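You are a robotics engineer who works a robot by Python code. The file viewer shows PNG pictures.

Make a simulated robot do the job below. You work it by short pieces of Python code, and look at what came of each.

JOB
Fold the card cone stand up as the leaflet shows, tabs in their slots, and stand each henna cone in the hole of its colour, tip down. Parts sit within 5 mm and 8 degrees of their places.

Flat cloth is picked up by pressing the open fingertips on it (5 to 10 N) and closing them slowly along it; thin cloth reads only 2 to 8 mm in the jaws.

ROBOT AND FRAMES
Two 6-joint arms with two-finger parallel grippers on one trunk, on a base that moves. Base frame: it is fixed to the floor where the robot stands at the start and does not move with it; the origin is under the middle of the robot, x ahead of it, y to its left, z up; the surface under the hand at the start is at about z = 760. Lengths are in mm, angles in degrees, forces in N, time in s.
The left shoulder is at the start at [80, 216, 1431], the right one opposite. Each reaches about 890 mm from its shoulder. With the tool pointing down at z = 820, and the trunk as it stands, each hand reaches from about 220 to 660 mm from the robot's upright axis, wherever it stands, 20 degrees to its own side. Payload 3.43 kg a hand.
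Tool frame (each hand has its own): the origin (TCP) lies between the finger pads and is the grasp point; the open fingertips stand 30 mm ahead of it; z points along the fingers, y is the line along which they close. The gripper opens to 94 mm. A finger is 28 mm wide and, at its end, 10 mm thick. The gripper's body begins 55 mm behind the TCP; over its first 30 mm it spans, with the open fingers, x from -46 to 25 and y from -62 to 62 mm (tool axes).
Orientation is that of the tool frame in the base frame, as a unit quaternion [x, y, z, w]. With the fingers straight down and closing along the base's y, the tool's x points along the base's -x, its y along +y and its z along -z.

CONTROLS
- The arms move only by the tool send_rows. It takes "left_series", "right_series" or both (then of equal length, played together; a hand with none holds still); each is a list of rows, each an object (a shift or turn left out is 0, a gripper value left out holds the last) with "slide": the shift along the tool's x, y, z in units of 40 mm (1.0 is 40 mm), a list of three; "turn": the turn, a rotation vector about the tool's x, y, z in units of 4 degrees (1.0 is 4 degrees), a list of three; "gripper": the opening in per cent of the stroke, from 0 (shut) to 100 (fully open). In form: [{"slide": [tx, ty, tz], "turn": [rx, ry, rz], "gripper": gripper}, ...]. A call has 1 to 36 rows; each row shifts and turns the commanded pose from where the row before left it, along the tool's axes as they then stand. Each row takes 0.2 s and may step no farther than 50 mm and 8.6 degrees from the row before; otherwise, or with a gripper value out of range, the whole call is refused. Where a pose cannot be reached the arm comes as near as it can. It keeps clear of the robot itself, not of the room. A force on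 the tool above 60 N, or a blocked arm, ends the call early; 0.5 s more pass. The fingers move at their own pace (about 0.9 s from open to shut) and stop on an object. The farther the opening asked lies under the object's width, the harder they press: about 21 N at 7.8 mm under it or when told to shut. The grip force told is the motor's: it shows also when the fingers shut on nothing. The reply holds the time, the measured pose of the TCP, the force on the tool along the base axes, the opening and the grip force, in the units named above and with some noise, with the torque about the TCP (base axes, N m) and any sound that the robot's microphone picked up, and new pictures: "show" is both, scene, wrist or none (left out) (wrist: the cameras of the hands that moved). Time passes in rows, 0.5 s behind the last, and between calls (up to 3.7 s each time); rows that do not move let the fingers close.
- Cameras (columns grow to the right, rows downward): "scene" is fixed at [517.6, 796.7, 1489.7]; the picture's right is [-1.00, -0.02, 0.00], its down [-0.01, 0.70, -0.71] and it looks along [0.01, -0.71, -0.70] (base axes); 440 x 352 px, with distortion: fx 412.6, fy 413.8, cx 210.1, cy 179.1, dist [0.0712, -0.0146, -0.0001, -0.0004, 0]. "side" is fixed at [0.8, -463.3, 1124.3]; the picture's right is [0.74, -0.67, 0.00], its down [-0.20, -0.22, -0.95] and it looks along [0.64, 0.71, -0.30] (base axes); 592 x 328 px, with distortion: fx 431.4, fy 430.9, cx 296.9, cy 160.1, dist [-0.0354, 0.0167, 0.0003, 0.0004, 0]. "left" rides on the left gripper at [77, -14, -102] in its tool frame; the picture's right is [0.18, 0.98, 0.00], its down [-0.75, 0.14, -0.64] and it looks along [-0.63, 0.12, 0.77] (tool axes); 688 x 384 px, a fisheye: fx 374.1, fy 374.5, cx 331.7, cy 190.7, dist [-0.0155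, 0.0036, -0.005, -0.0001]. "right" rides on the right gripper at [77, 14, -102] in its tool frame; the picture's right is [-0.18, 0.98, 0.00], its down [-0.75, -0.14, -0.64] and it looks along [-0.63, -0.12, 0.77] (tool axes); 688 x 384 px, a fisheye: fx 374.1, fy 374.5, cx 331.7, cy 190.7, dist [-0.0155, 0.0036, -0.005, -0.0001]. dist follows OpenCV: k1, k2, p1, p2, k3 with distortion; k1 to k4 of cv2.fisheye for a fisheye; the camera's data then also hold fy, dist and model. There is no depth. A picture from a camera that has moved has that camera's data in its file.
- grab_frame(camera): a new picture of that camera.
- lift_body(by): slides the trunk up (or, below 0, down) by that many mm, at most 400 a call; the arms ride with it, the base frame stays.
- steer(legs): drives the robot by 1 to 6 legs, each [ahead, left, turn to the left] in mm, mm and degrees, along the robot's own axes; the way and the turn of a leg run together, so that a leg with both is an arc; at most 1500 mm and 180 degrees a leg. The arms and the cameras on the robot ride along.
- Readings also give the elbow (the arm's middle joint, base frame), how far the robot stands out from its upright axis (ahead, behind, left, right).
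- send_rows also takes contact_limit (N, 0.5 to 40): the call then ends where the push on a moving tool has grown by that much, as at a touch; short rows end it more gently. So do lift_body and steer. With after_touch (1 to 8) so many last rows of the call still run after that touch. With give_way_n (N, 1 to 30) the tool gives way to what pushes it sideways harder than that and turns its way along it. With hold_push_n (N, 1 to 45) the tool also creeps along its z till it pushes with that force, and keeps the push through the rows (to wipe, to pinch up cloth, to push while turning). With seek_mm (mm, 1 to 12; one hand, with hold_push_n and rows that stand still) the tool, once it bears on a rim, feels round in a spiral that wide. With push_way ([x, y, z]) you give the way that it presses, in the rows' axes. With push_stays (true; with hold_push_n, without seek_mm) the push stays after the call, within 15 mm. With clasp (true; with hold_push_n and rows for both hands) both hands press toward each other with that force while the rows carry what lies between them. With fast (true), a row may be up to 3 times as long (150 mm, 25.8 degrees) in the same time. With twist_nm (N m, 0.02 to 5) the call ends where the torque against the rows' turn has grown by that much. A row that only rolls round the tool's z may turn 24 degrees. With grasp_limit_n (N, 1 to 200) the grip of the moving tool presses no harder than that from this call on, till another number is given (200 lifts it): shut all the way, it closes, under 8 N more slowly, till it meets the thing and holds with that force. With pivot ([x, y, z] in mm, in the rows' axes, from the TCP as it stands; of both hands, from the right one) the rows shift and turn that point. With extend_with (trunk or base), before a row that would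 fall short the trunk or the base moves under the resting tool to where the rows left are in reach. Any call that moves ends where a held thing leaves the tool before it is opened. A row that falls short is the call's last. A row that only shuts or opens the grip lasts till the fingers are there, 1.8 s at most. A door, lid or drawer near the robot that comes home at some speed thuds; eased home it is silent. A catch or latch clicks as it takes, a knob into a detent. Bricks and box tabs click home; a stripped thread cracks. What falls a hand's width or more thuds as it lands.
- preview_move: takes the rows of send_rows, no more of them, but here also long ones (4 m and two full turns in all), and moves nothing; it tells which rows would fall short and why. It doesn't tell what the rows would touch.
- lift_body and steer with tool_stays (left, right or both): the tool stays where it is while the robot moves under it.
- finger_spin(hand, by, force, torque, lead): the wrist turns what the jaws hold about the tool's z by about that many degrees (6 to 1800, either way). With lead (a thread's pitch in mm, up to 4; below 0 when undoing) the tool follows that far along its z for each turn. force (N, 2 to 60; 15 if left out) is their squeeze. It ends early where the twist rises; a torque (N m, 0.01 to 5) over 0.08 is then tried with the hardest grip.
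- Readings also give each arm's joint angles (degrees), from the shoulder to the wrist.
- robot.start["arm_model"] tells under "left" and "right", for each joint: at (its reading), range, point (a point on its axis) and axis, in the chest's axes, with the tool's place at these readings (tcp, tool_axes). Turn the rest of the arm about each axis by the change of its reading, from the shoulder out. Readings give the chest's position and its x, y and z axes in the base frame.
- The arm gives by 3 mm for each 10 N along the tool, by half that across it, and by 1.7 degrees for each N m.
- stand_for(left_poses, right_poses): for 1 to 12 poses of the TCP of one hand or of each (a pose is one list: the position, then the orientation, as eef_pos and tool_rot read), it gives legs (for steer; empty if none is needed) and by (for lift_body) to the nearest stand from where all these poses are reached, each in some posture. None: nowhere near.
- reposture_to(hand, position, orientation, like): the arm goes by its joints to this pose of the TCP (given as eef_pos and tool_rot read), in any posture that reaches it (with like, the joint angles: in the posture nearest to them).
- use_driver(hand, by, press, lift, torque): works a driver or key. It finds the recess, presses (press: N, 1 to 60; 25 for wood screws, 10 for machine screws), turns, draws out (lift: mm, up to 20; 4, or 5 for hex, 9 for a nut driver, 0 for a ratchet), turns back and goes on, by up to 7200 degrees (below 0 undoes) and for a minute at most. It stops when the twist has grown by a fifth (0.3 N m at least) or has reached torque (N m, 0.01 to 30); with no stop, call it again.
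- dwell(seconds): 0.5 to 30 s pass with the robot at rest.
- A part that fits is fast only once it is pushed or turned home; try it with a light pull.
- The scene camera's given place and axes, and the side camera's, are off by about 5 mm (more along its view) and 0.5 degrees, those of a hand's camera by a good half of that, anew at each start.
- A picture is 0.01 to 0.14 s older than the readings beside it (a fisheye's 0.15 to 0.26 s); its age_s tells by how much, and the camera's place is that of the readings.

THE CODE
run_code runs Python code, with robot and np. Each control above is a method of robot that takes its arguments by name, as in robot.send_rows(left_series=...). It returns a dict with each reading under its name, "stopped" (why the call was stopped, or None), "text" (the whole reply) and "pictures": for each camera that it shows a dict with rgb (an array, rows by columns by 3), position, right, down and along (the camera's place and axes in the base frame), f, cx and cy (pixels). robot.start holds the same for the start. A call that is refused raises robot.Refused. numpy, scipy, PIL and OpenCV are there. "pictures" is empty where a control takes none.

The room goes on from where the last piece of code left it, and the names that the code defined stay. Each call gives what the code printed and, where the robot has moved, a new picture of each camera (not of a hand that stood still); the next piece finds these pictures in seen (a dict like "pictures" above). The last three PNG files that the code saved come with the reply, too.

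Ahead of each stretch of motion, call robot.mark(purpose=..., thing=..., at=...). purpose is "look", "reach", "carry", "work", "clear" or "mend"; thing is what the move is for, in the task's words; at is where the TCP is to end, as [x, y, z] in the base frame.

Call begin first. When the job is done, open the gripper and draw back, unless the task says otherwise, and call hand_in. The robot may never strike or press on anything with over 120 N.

Request:
begin()

```text
The code runs in /workdir/runs/start0.
t: 0.0
left_eef_pos: [390.3, 423.1, 970.4]
left_tool_rot: [0.0, 1.0, 0.001, 0.001]
left_wrist_force: [0.2, 0.3, 0.2]
left_wrist_torque: [0.0, 0.01, -0.01]
left_opening: 94.2
left_grip_force: 0.0
left_joint angles: [33.7, 5.1, 0.0, 110.2, 0.0, -115.2, -33.7]
left_elbow: [135.8, 253.4, 1073.8]
right_eef_pos: [531.7, -3.0, 970.6]
right_tool_rot: [0.0, 1.0, 0.0, 0.0]
right_wrist_force: [-0.4, 0.4, -0.5]
right_wrist_torque: [0.01, -0.01, 0.03]
right_opening: 94.1
right_grip_force: 0.0
right_joint angles: [-25.2, 24.6, 0.0, 82.8, 0.0, -107.4, 25.2]
right_elbow: [247.9, -137.6, 1118.2]
trunk travel left (down, up): [-762.0, 78.0]
robot x, y, heading: [-0.1, 0.9, 0.2]
stands out: [582.0, 332.0, 485.0, 309.0]
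chest position: [-1.0, 0.5, 1430.0]
chest axes: [[1.0, 0.0, -0.0002], [0.0, 1.0, -0.0001], [0.0002, 0.0001, 1.0]]
at 0 s; pictures: scene, right, left, side
```

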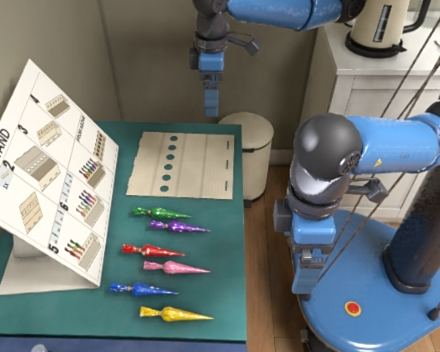

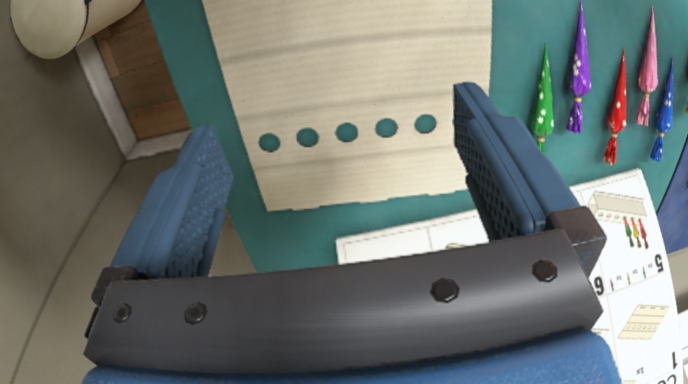

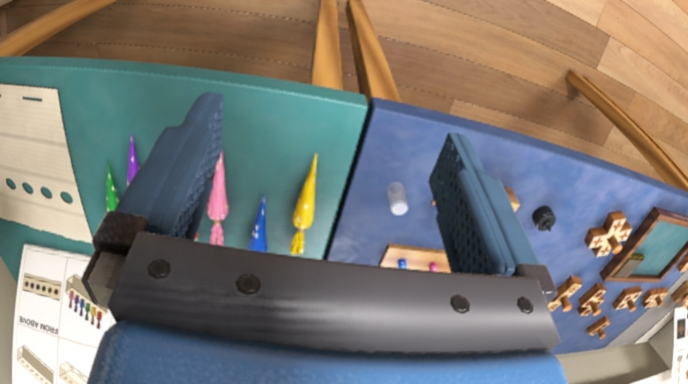

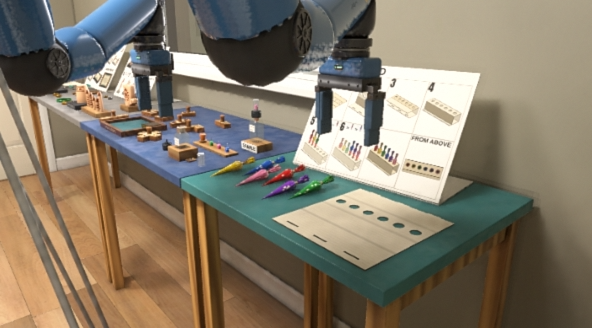

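```python
import cv2, os
from PIL import Image
print(robot.start.keys())
P=robot.start['pictures']
for k,v in P.items():
    print(k,{a:(b if a!='rgb' else b.shape) for a,b in v.items()})
def save(img,name,crop=None,s=3):
    if isinstance(img,dict): img=img['rgb']
    if crop: img=img[crop[1]:crop[3],crop[0]:crop[2]]
    img=cv2.resize(img,None,fx=s,fy=s,interpolation=cv2.INTER_CUBIC)
    Image.fromarray(img).save(name)
save(P['scene'],'a.png',(0,50,260,340),4)
save(P['side'],'b.png',(200,50,540,290),4)
save(P['right'],'c.png',None,2)
print(robot.start['arm_model'])
```

```text
dict_keys(['stopped', 'text', 't', 'left_eef_pos', 'left_tool_rot', 'left_wrist_force', 'left_wrist_torque', 'left_opening', 'left_grip_force', 'left_joint angles', 'left_elbow', 'right_eef_pos', 'right_tool_rot', 'right_wrist_force', 'right_wrist_torque', 'right_opening', 'right_grip_force', 'right_joint angles', 'right_elbow', 'trunk travel left (down, up)', 'robot x, y, heading', 'stands out', 'chest position', 'chest axes', 'pictures', 'arm_model'])
scene {'position': array([ 517.6,  796.7, 1489.7]), 'right': array([-0.9998, -0.0201,  0.    ]), 'down': array([-0.0141,  0.7011, -0.7129]), 'along': array([ 0.0143, -0.7128, -0.7013]), 'f': 412.6, 'cx': 210.1, 'cy': 179.1, 'fy': 413.8, 'dist': array([ 0.0712, -0.0146, -0.0001, -0.0004,  0.    ]), 'model': 'radial', 'age_s': 0.098, 'rgb': (352, 440, 3)}
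right {'position': array([ 454.6,   11.5, 1072.8]), 'right': array([1.828e-01, 9.831e-01, 3.000e-04]), 'down': array([ 0.754 , -0.1404,  0.6416]), 'along': array([ 0.6309, -0.1171, -0.767 ]), 'f': 374.1, 'cx': 331.7, 'cy': 190.7, 'fy': 374.5, 'dist': array([-0.0155,  0.0036, -0.005 , -0.0001]), 'model': 'fisheye', 'age_s': 0.249, 'rgb': (384, 688, 3)}
left {'position': array([ 311.3,  406.2, 1071.9]), 'right': array([-0.1829,  0.9831,  0.0018]), 'down': array([0.7525, 0.1388, 0.6438]), 'along': array([ 0.6328,  0.1191, -0.7651]), 'f': 374.1, 'cx': 331.7, 'cy': 190.7, 'fy': 374.5, 'dist': array([-0.0155,  0.0036, -0.005 , -0.0001]), 'model': 'fisheye', 'age_s': 0.176, 'rgb': (384, 688, 3)}
side {'position': array([ 8.0000e-01, -4.6330e+02,  1.1243e+03]), 'right': array([ 0.7424, -0.67  ,  0.    ]), 'down': array([-0.2018, -0.2236, -0.9535]), 'along': array([ 0.6388,  0.7079, -0.3013]), 'f': 431.4, 'cx': 296.9, 'cy': 160.1, 'fy': 430.9, 'dist': array([-0.0354,  0.0167,  0.0003,  0.0004,  0.    ]), 'model': 'radial', 'age_s': 0.127, 'rgb': (328, 592, 3)}
{'left': {'at': [33.75, 5.12, 0.0, 110.21, 0.0, -115.17, -33.74], 'range': [[-107.0, 107.0], [-66.0, 124.0], [0.0, 0.0], [2.0, 147.0], [-164.0, 164.0], [-115.0, 115.0], [-172.0, 172.0]], 'point': [[79.7, 215.5, 102.1], [79.7, 215.5, 0.2], [87.8, 220.9, -108.0], [137.3, 254.0, -357.4], [226.8, 313.8, -347.4], [389.1, 422.2, -255.0], [389.3, 422.3, -325.0]], 'axis': [[-0.0002, -0.0001, 1.0], [0.5555, -0.8315, 0.0], [0.0, 0.0, 0.0], [0.5555, -0.8315, 0.0], [-0.7515, -0.5021, -0.4279], [0.5555, -0.8315, 0.0], [-0.0024, -0.0016, 1.0]], 'slides': [False, False, False, False, False, False, False], 'tcp': [389.6, 422.5, -460.0], 'tool_axes': [[-1.0, -0.0001, -0.0024], [-0.0001, 1.0, 0.0016], [0.0024, 0.0016, -1.0]]}, 'right': {'at':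 [-25.24, 24.63, 0.0, 82.75, 0.0, -107.38, 25.24], 'range': [[-107.0, 107.0], [-66.0, 124.0], [0.0, 0.0], [2.0, 147.0], [-164.0, 164.0], [-115.0, 115.0], [-172.0, 172.0]], 'point': [[79.7, -215.8, 102.1], [79.7, -215.8, 0.2], [120.7, -196.4, -98.6], [246.8, -136.9, -313.8], [344.6, -90.9, -318.7], [530.9, -3.0, -254.1], [531.0, -3.0, -324.1]], 'axis': [[0.0002, 0.0001, -1.0], [0.4265, -0.9045, 0.0], [0.0, 0.0, 0.0], [0.4265, -0.9045, 0.0], [0.8631, 0.407, 0.299], [0.4265, -0.9045, 0.0001], [0.0003, 0.0001, -1.0]], 'slides': [False, False, False, False, False, False, False], 'tcp': [531.0, -3.0, -459.1], 'tool_axes': [[-1.0, 0.0, -0.0003], [0.0, 1.0, 0.0001], [0.0003, 0.0001, -1.0]]}}
at 0 s; pictures: a.png, b.png, c.png
```

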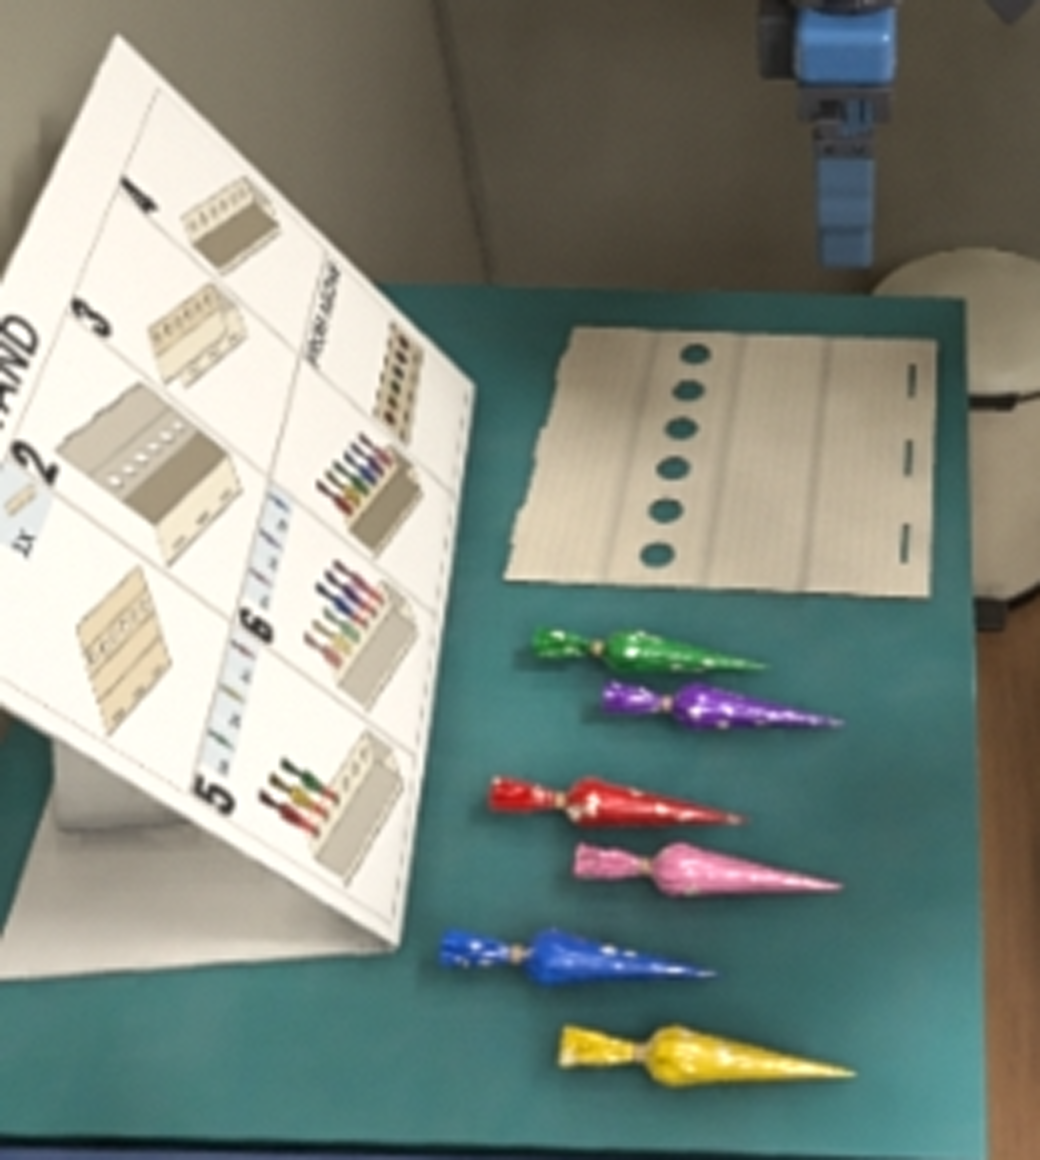

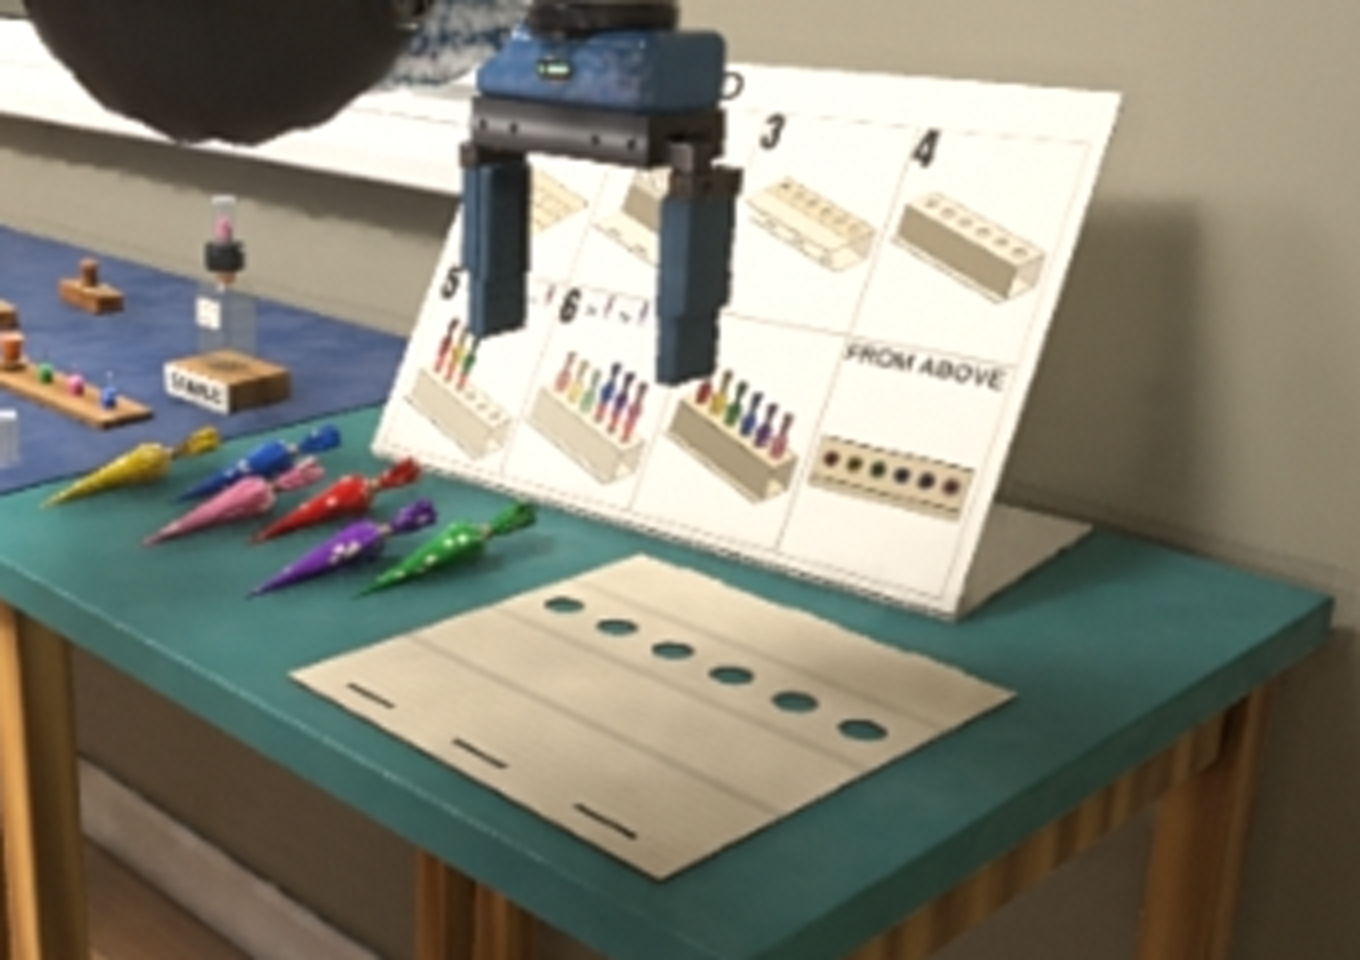

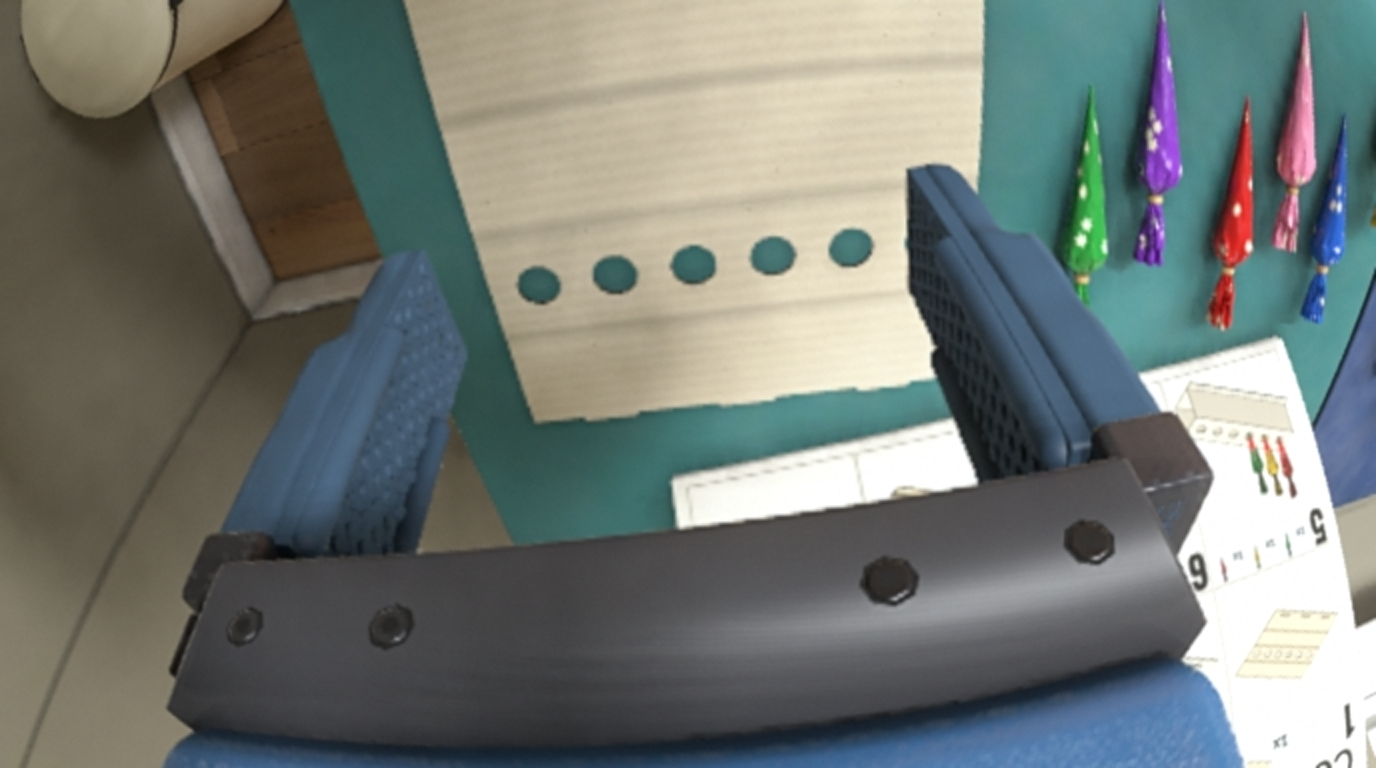

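```python
from scipy.spatial.transform import Rotation as Rot
from scipy.optimize import least_squares
np.set_printoptions(precision=2,suppress=True,linewidth=150)
def Kof(c): return np.array([[c['f'],0,c['cx']],[0,c.get('fy',c['f']),c['cy']],[0,0,1.]])
def Rof(c):
    M=np.array([c['right'],c['down'],c['along']],float)
    u,s,vt=np.linalg.svd(M); return u@vt
def proj(c,pts):
    pts=np.atleast_2d(np.array(pts,float)); q=(pts-c['position'])@Rof(c).T
    if c['model']=='fisheye':
        r=np.hypot(q[:,0],q[:,1]); th=np.arctan2(r,q[:,2]); k=c['dist']
        td=th*(1+k[0]*th**2+k[1]*th**4+k[2]*th**6+k[3]*th**8)
        s=td/np.maximum(r,1e-9); x=q[:,0]*s; y=q[:,1]*s
    else:
        x=q[:,0]/q[:,2]; y=q[:,1]/q[:,2]; k=c['dist']; r2=x*x+y*y
        d=1+k[0]*r2+k[1]*r2**2+k[4]*r2**3
        x,y=x*d+2*k[2]*x*y+k[3]*(r2+2*x*x), y*d+k[2]*(r2+2*y*y)+2*k[3]*x*y
    return np.c_[c['f']*x+c['cx'],c['fy']*y+c['cy']]
def ray(c,uv):
    uv=np.array(uv,float).reshape(-1,1,2)
    if c['model']=='fisheye':
        x=(uv[:,0,0]-c['cx'])/c['f']; y=(uv[:,0,1]-c['cy'])/c['fy']; td=np.hypot(x,y); th=td.copy(); k=c['dist']
        for i in range(20): th=td/(1+k[0]*th**2+k[1]*th**4+k[2]*th**6+k[3]*th**8)
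        s=np.sin(th)/np.maximum(td,1e-9); d=np.c_[x*s,y*s,np.cos(th)]
    else:
        n=cv2.undistortPoints(uv,Kof(c),np.array(c['dist'],float))[:,0]; d=np.c_[n,np.ones(len(n))]
    d=d@Rof(c); return d/np.linalg.norm(d,axis=1)[:,None]
def onz(c,uv,z):
    d=ray(c,uv); t=(z-c['position'][2])/d[:,2]; return c['position']+d*t[:,None]
def tri(obs):
    A=np.zeros((3,3));b=np.zeros(3)
    for c,uv in obs:
        d=ray(c,uv)[0]; M=np.eye(3)-np.outer(d,d); A+=M; b+=M@c['position']
    p=np.linalg.solve(A,b); return p,[np.round(proj(c,p)[0]-uv,1) for c,uv in obs]
def rect(c,o,u,v,W,H,s=3):
    a,b=np.meshgrid(np.arange(int(W*s))/s,np.arange(int(H*s))/s)
    pts=np.array(o)+a.reshape(-1,1)*np.array(u)+b.reshape(-1,1)*np.array(v)
    uv=proj(c,pts).astype(np.float32).reshape(a.shape+(2,))
    return cv2.remap(c['rgb'],uv[...,0],uv[...,1],cv2.INTER_CUBIC)
def avg(cam,n=8):
    fs=[robot.grab_frame(camera=cam) for i in range(n)]
    fs=[f['pictures'][cam] if 'pictures' in f else f for f in fs]
    c=dict(fs[-1]); c['rgb']=np.mean([f['rgb'].astype(float) for f in fs],0).round().astype(np.uint8)
    c['position']=np.mean([f['position'] for f in fs],0)
    for k in ('right','down','along'): c[k]=np.mean([f[k] for f in fs],0)
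    return c
r=robot.grab_frame(camera='side'); print(r.keys())
A0={k:avg(k) for k in ['scene','side','right','left']}
sc,sd=A0['scene'],A0['side']
def S(x,y): return ((x+.5)/4-.5,(y+.5)/4-.5+50)
def D(x,y): return ((x+.5)/4-.5+200,(y+.5)/4-.5+50)
for n,a,b in [('card near-left',S(931,597),D(289,675)),('card near-right',S(937,341),D(661,881)),('card far-left',S(504,579),D(640,555)),('card far-right',S(575,327),D(1018,692)),
 ('leaf bl',S(398,946),D(371,450)),('leaf br',S(476,385),D(952,617)),('leaf tr',S(118,36),D(1121,92)),('h1',S(657,554),D(563,605)),('h6',S(695,354),D(862,729))]:
    print(n,tri([(sc,a),(sd,b)]))
```

```text
dict_keys(['stopped', 'text', 'taken', 'pictures'])
card near-left (array([475.65, 130.95, 767.72]), [array([1. , 0.7]), array([ 1.4, -0.6])])
card near-right (array([ 466.36, -107.71,  769.08]), [array([1.2, 1.1]), array([ 2.5, -1.6])])
card far-left (array([729.68, 123.77, 767.43]), [array([1.4, 1.6]), array([ 1.7, -1.3])])
card far-right (array([ 719.94, -115.68,  769.7 ]), [array([1. , 1.4]), array([ 1.9, -1.7])])
leaf bl (array([739.99, 369.19, 768.95]), [array([1.5, 1.3]), array([ 1.2, -0.8])])
leaf br (array([776.16, -48.24, 771.28]), [array([1.3, 1.8]), array([ 2.1, -1.9])])
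leaf tr (array([ 927.83,  -30.78, 1029.66]), [array([0.9, 2.1]), array([ 1.2, -1.9])])
h1 (array([640.43, 101.73, 768.32]), [array([1.4, 1.4]), array([ 1.9, -1.3])])
h6 (array([633.1 , -87.53, 769.69]), [array([1.2, 1.5]), array([ 2.3, -1.8])])
at 0 s; pictures: none, as the robot has not moved
```

```python
bl=np.array([740,369.2,769]);br=np.array([776.2,-48.2,771.3]);tr=np.array([927.8,-30.8,1029.7])
u=(br-bl);W=np.linalg.norm(u);u/=W
v=(br-tr);v-=u*(v@u);H=np.linalg.norm(v);v/=H
print(W,H)
o=bl-v*H
for k in ['scene','side']:
    Image.fromarray(rect(A0[k],o-10*u-10*v,u,v,W+20,H+20,3.5)).save(k+'_leaf.png')
Image.fromarray(rect(A0['left'],o-10*u-10*v,u,v,W+20,H+20,3.5)).save('left_leaf.png')
```

```text
418.9731375637345 300.0798907689728
at 0 s; pictures: scene_leaf.png, side_leaf.png, left_leaf.png
```

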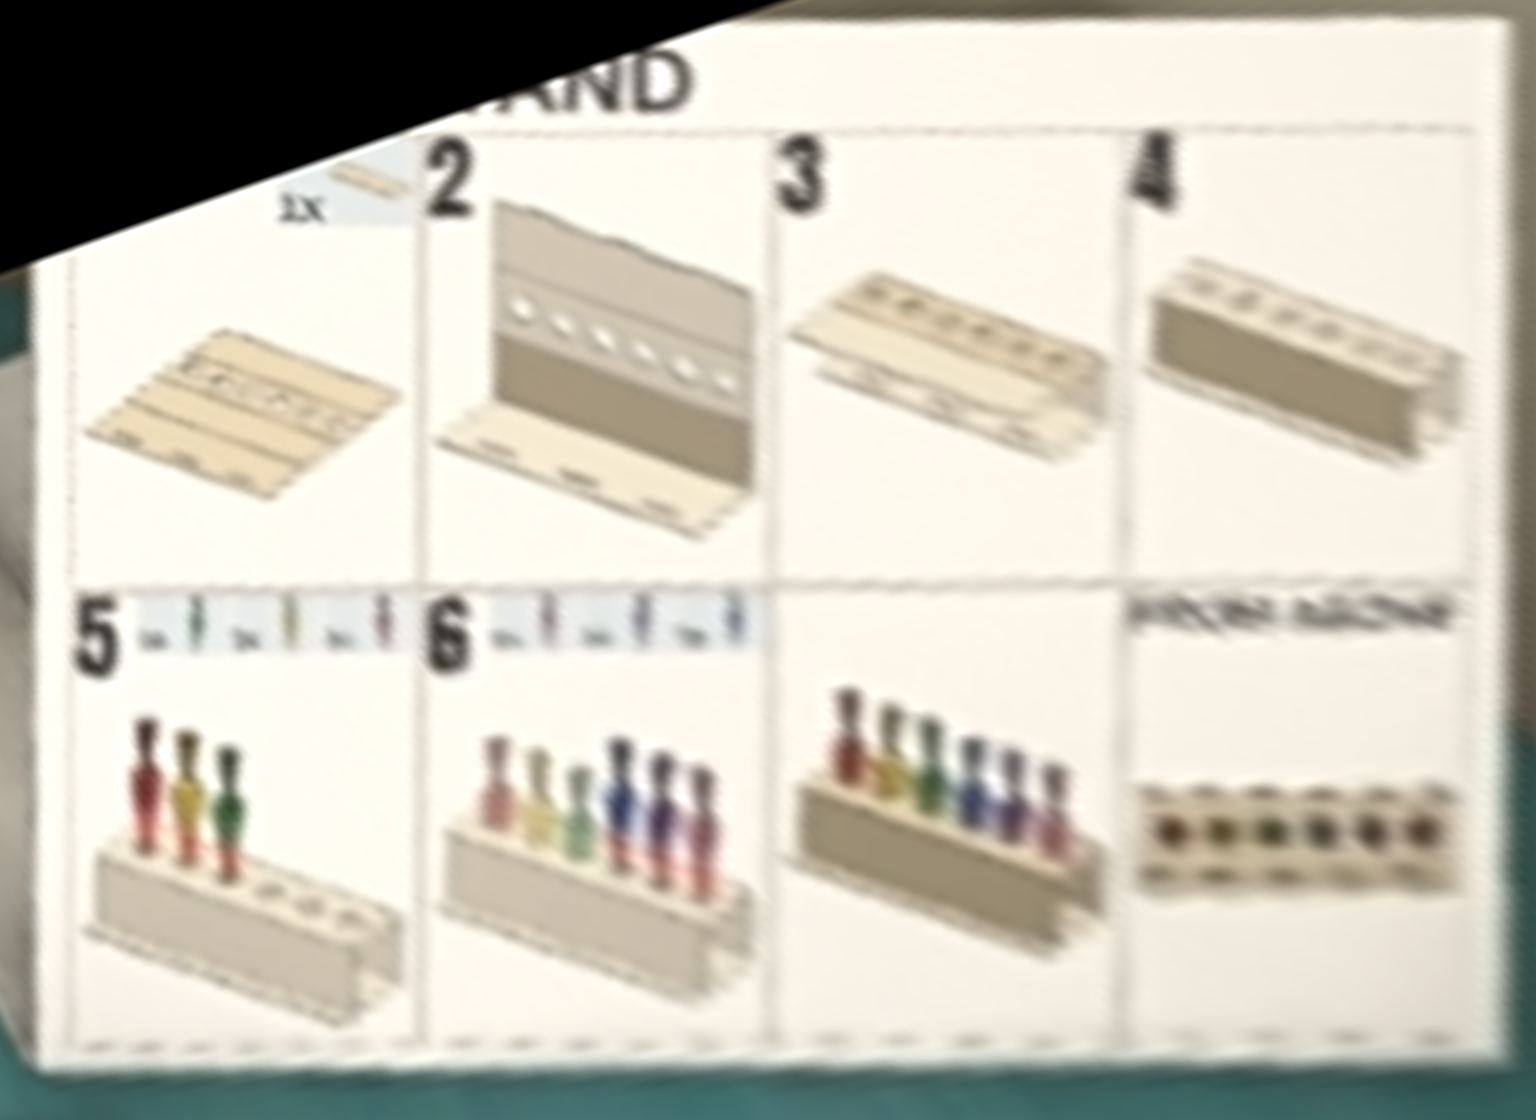

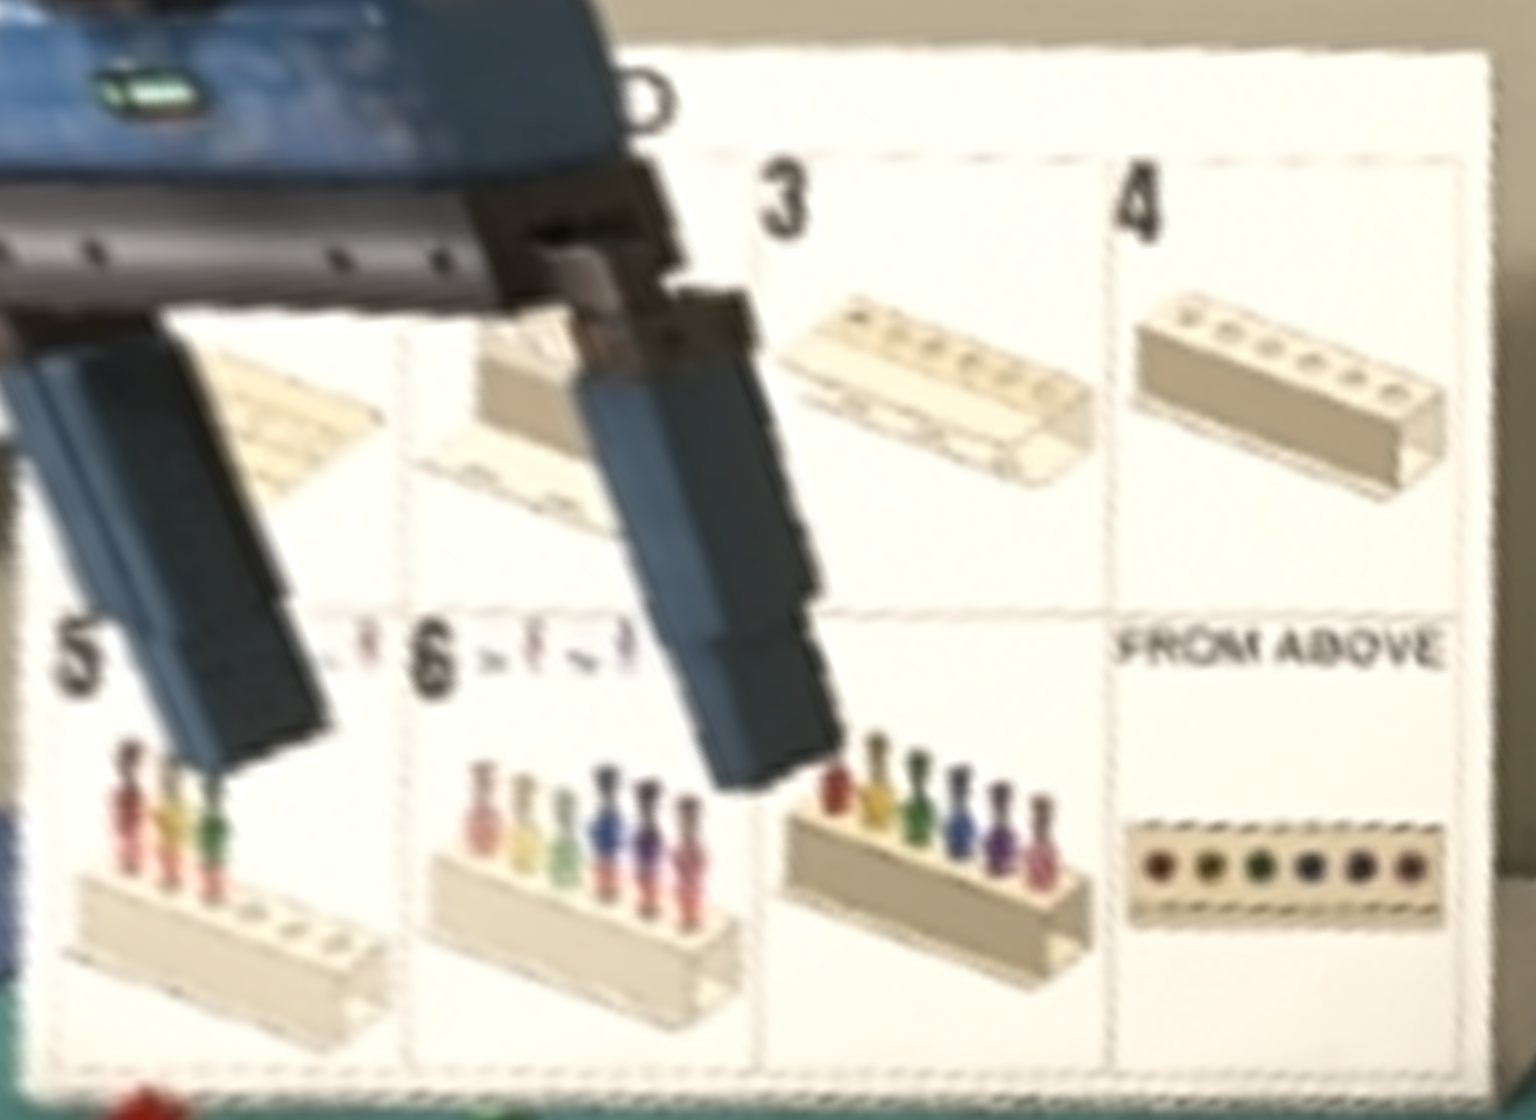

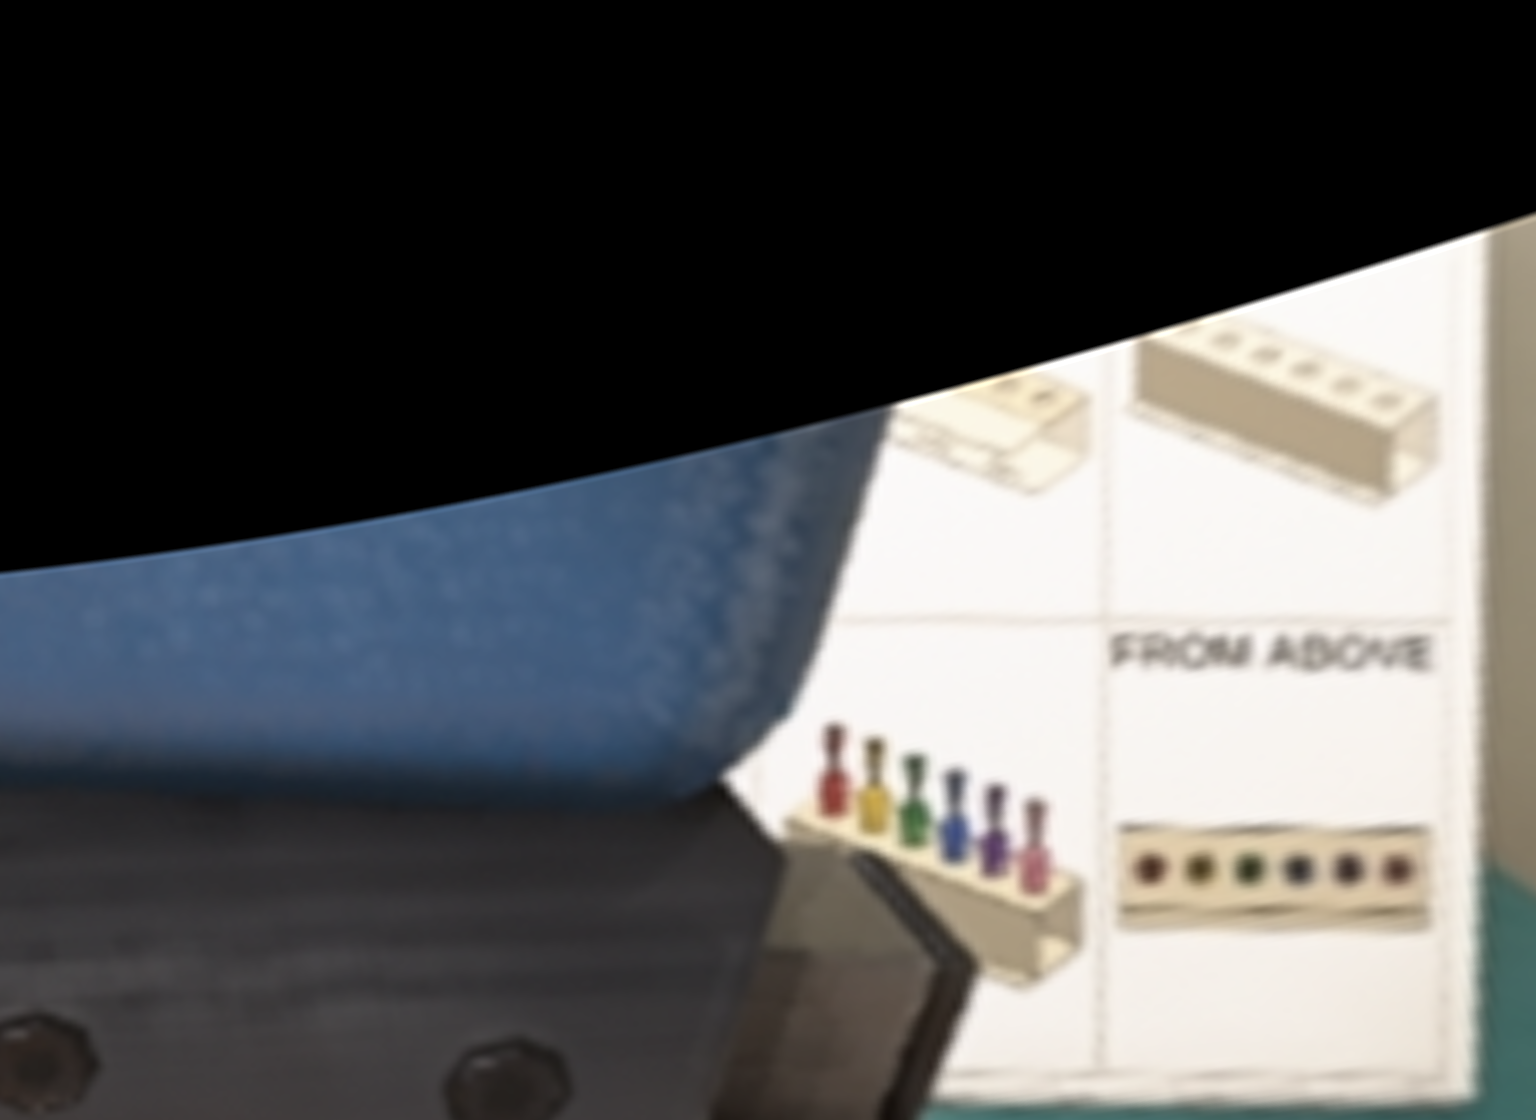

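```python
def grid(img,o,s,step=20,xs=True):
    return img
def top(c,z,x0,x1,y0,y1,s=3,step=20):
    # picture: up=+x, left=+y
    im=rect(c,[x1,y1,z],[0,-1,0],[-1,0,0],y1-y0,x1-x0,s).copy()
    for x in range(int(np.ceil(x0/step))*step,int(x1)+1,step):
        r=int((x1-x)*s); cv2.line(im,(0,r),(12,r),(255,0,0),1); cv2.putText(im,str(x),(14,r+4),0,.4,(255,0,0),1)
    for y in range(int(np.ceil(y0/step))*step,int(y1)+1,step):
        cc=int((y1-y)*s); cv2.line(im,(cc,0),(cc,12),(255,0,0),1); cv2.putText(im,str(y),(cc-12,24),0,.4,(255,0,0),1)
    return im
for k in ['scene','side','right']:
    Image.fromarray(top(A0[k],763,430,780,-160,170,3.5)).save(k+'_top.png')
```

```text
at 0 s; pictures: scene_top.png, side_top.png, right_top.png
```

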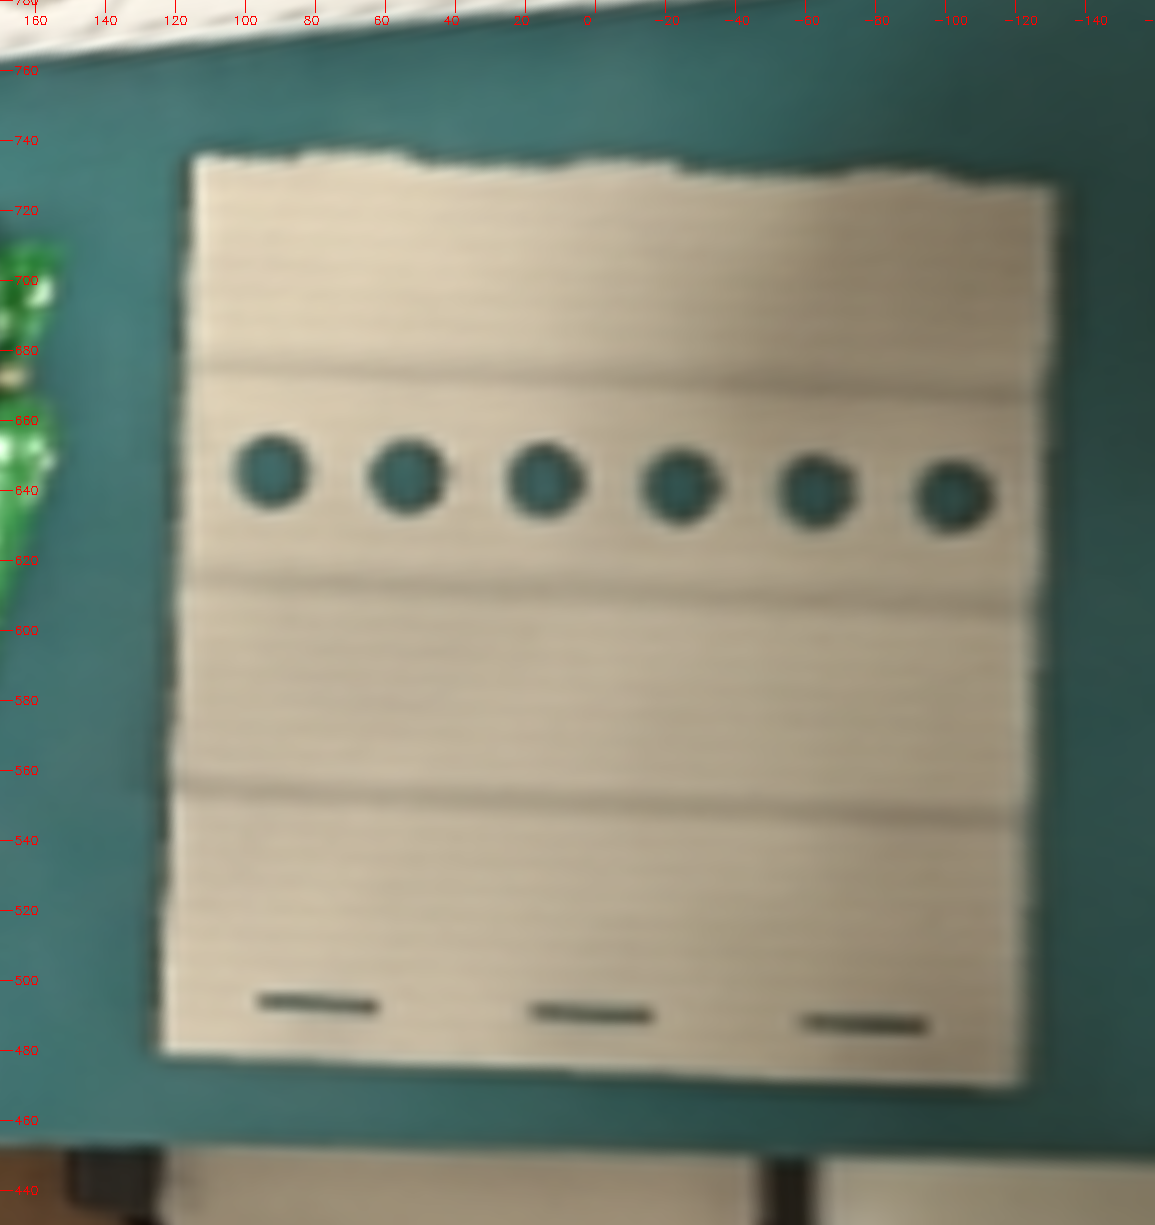

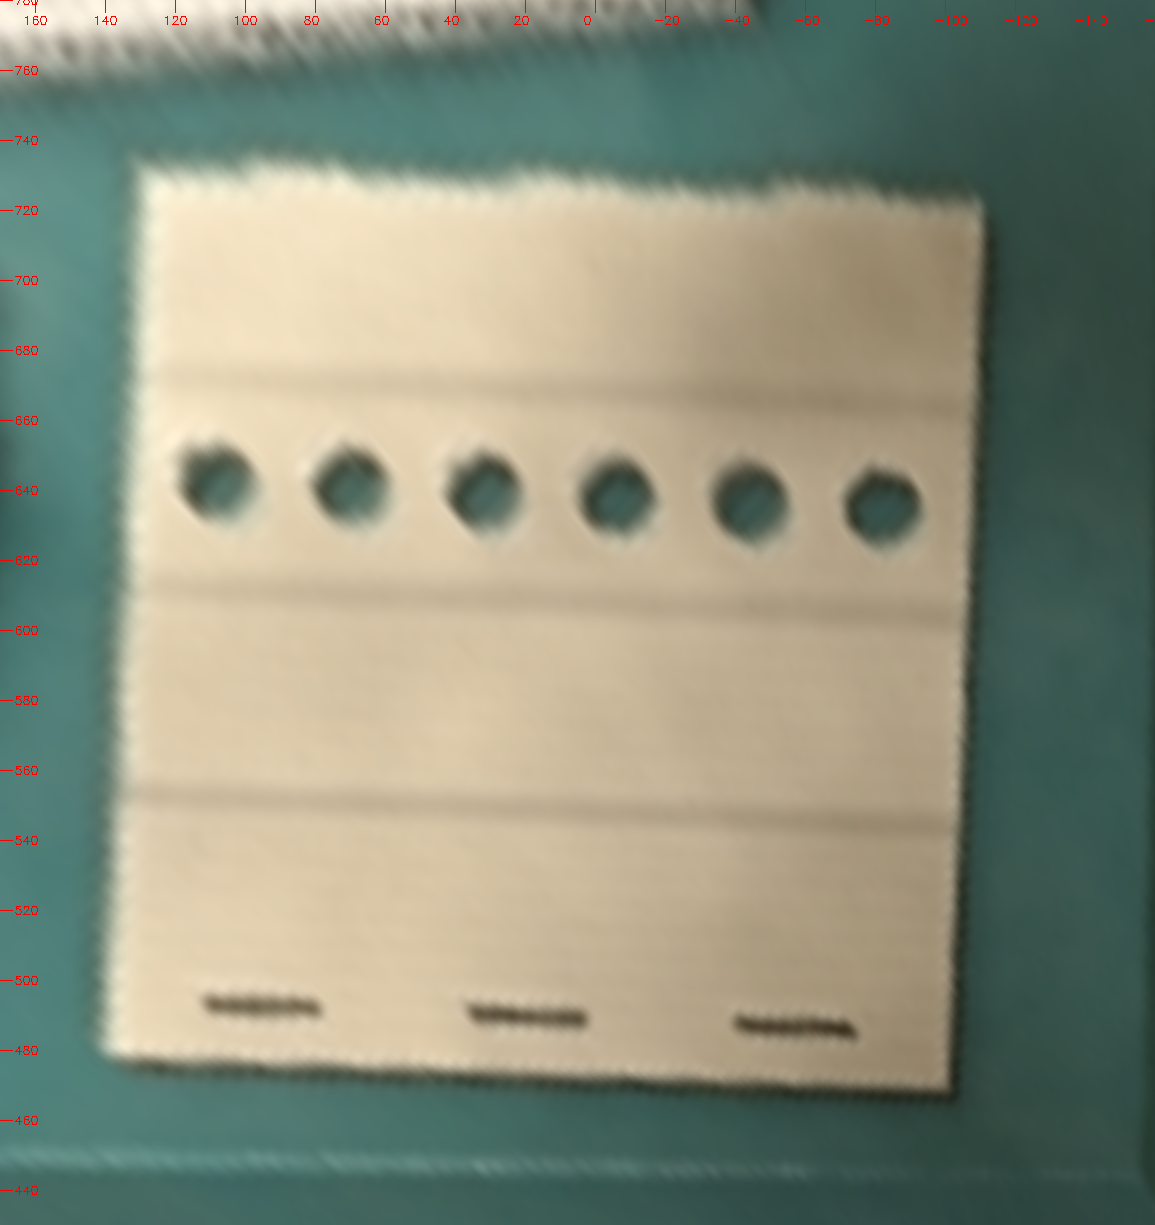

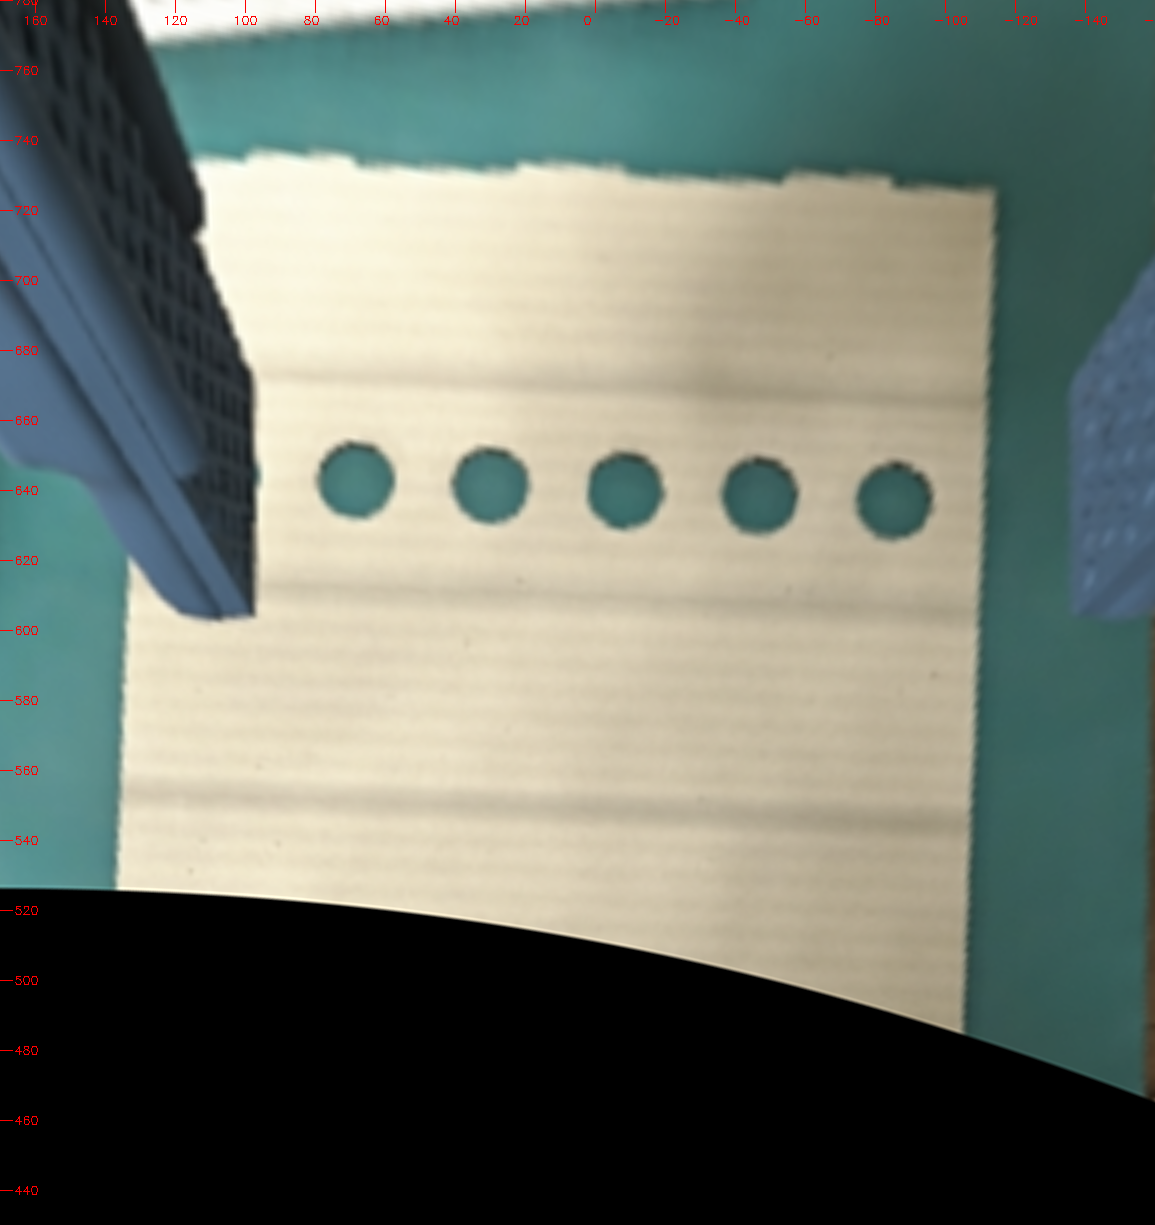

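```python
save(A0['scene'],'a.png',None,3.5)
save(A0['side'],'b.png',None,2.6)
Image.fromarray(top(A0['scene'],772,480,800,130,520,3.5)).save('c.png')
```

```text
at 0 s; pictures: a.png, b.png, c.png
```

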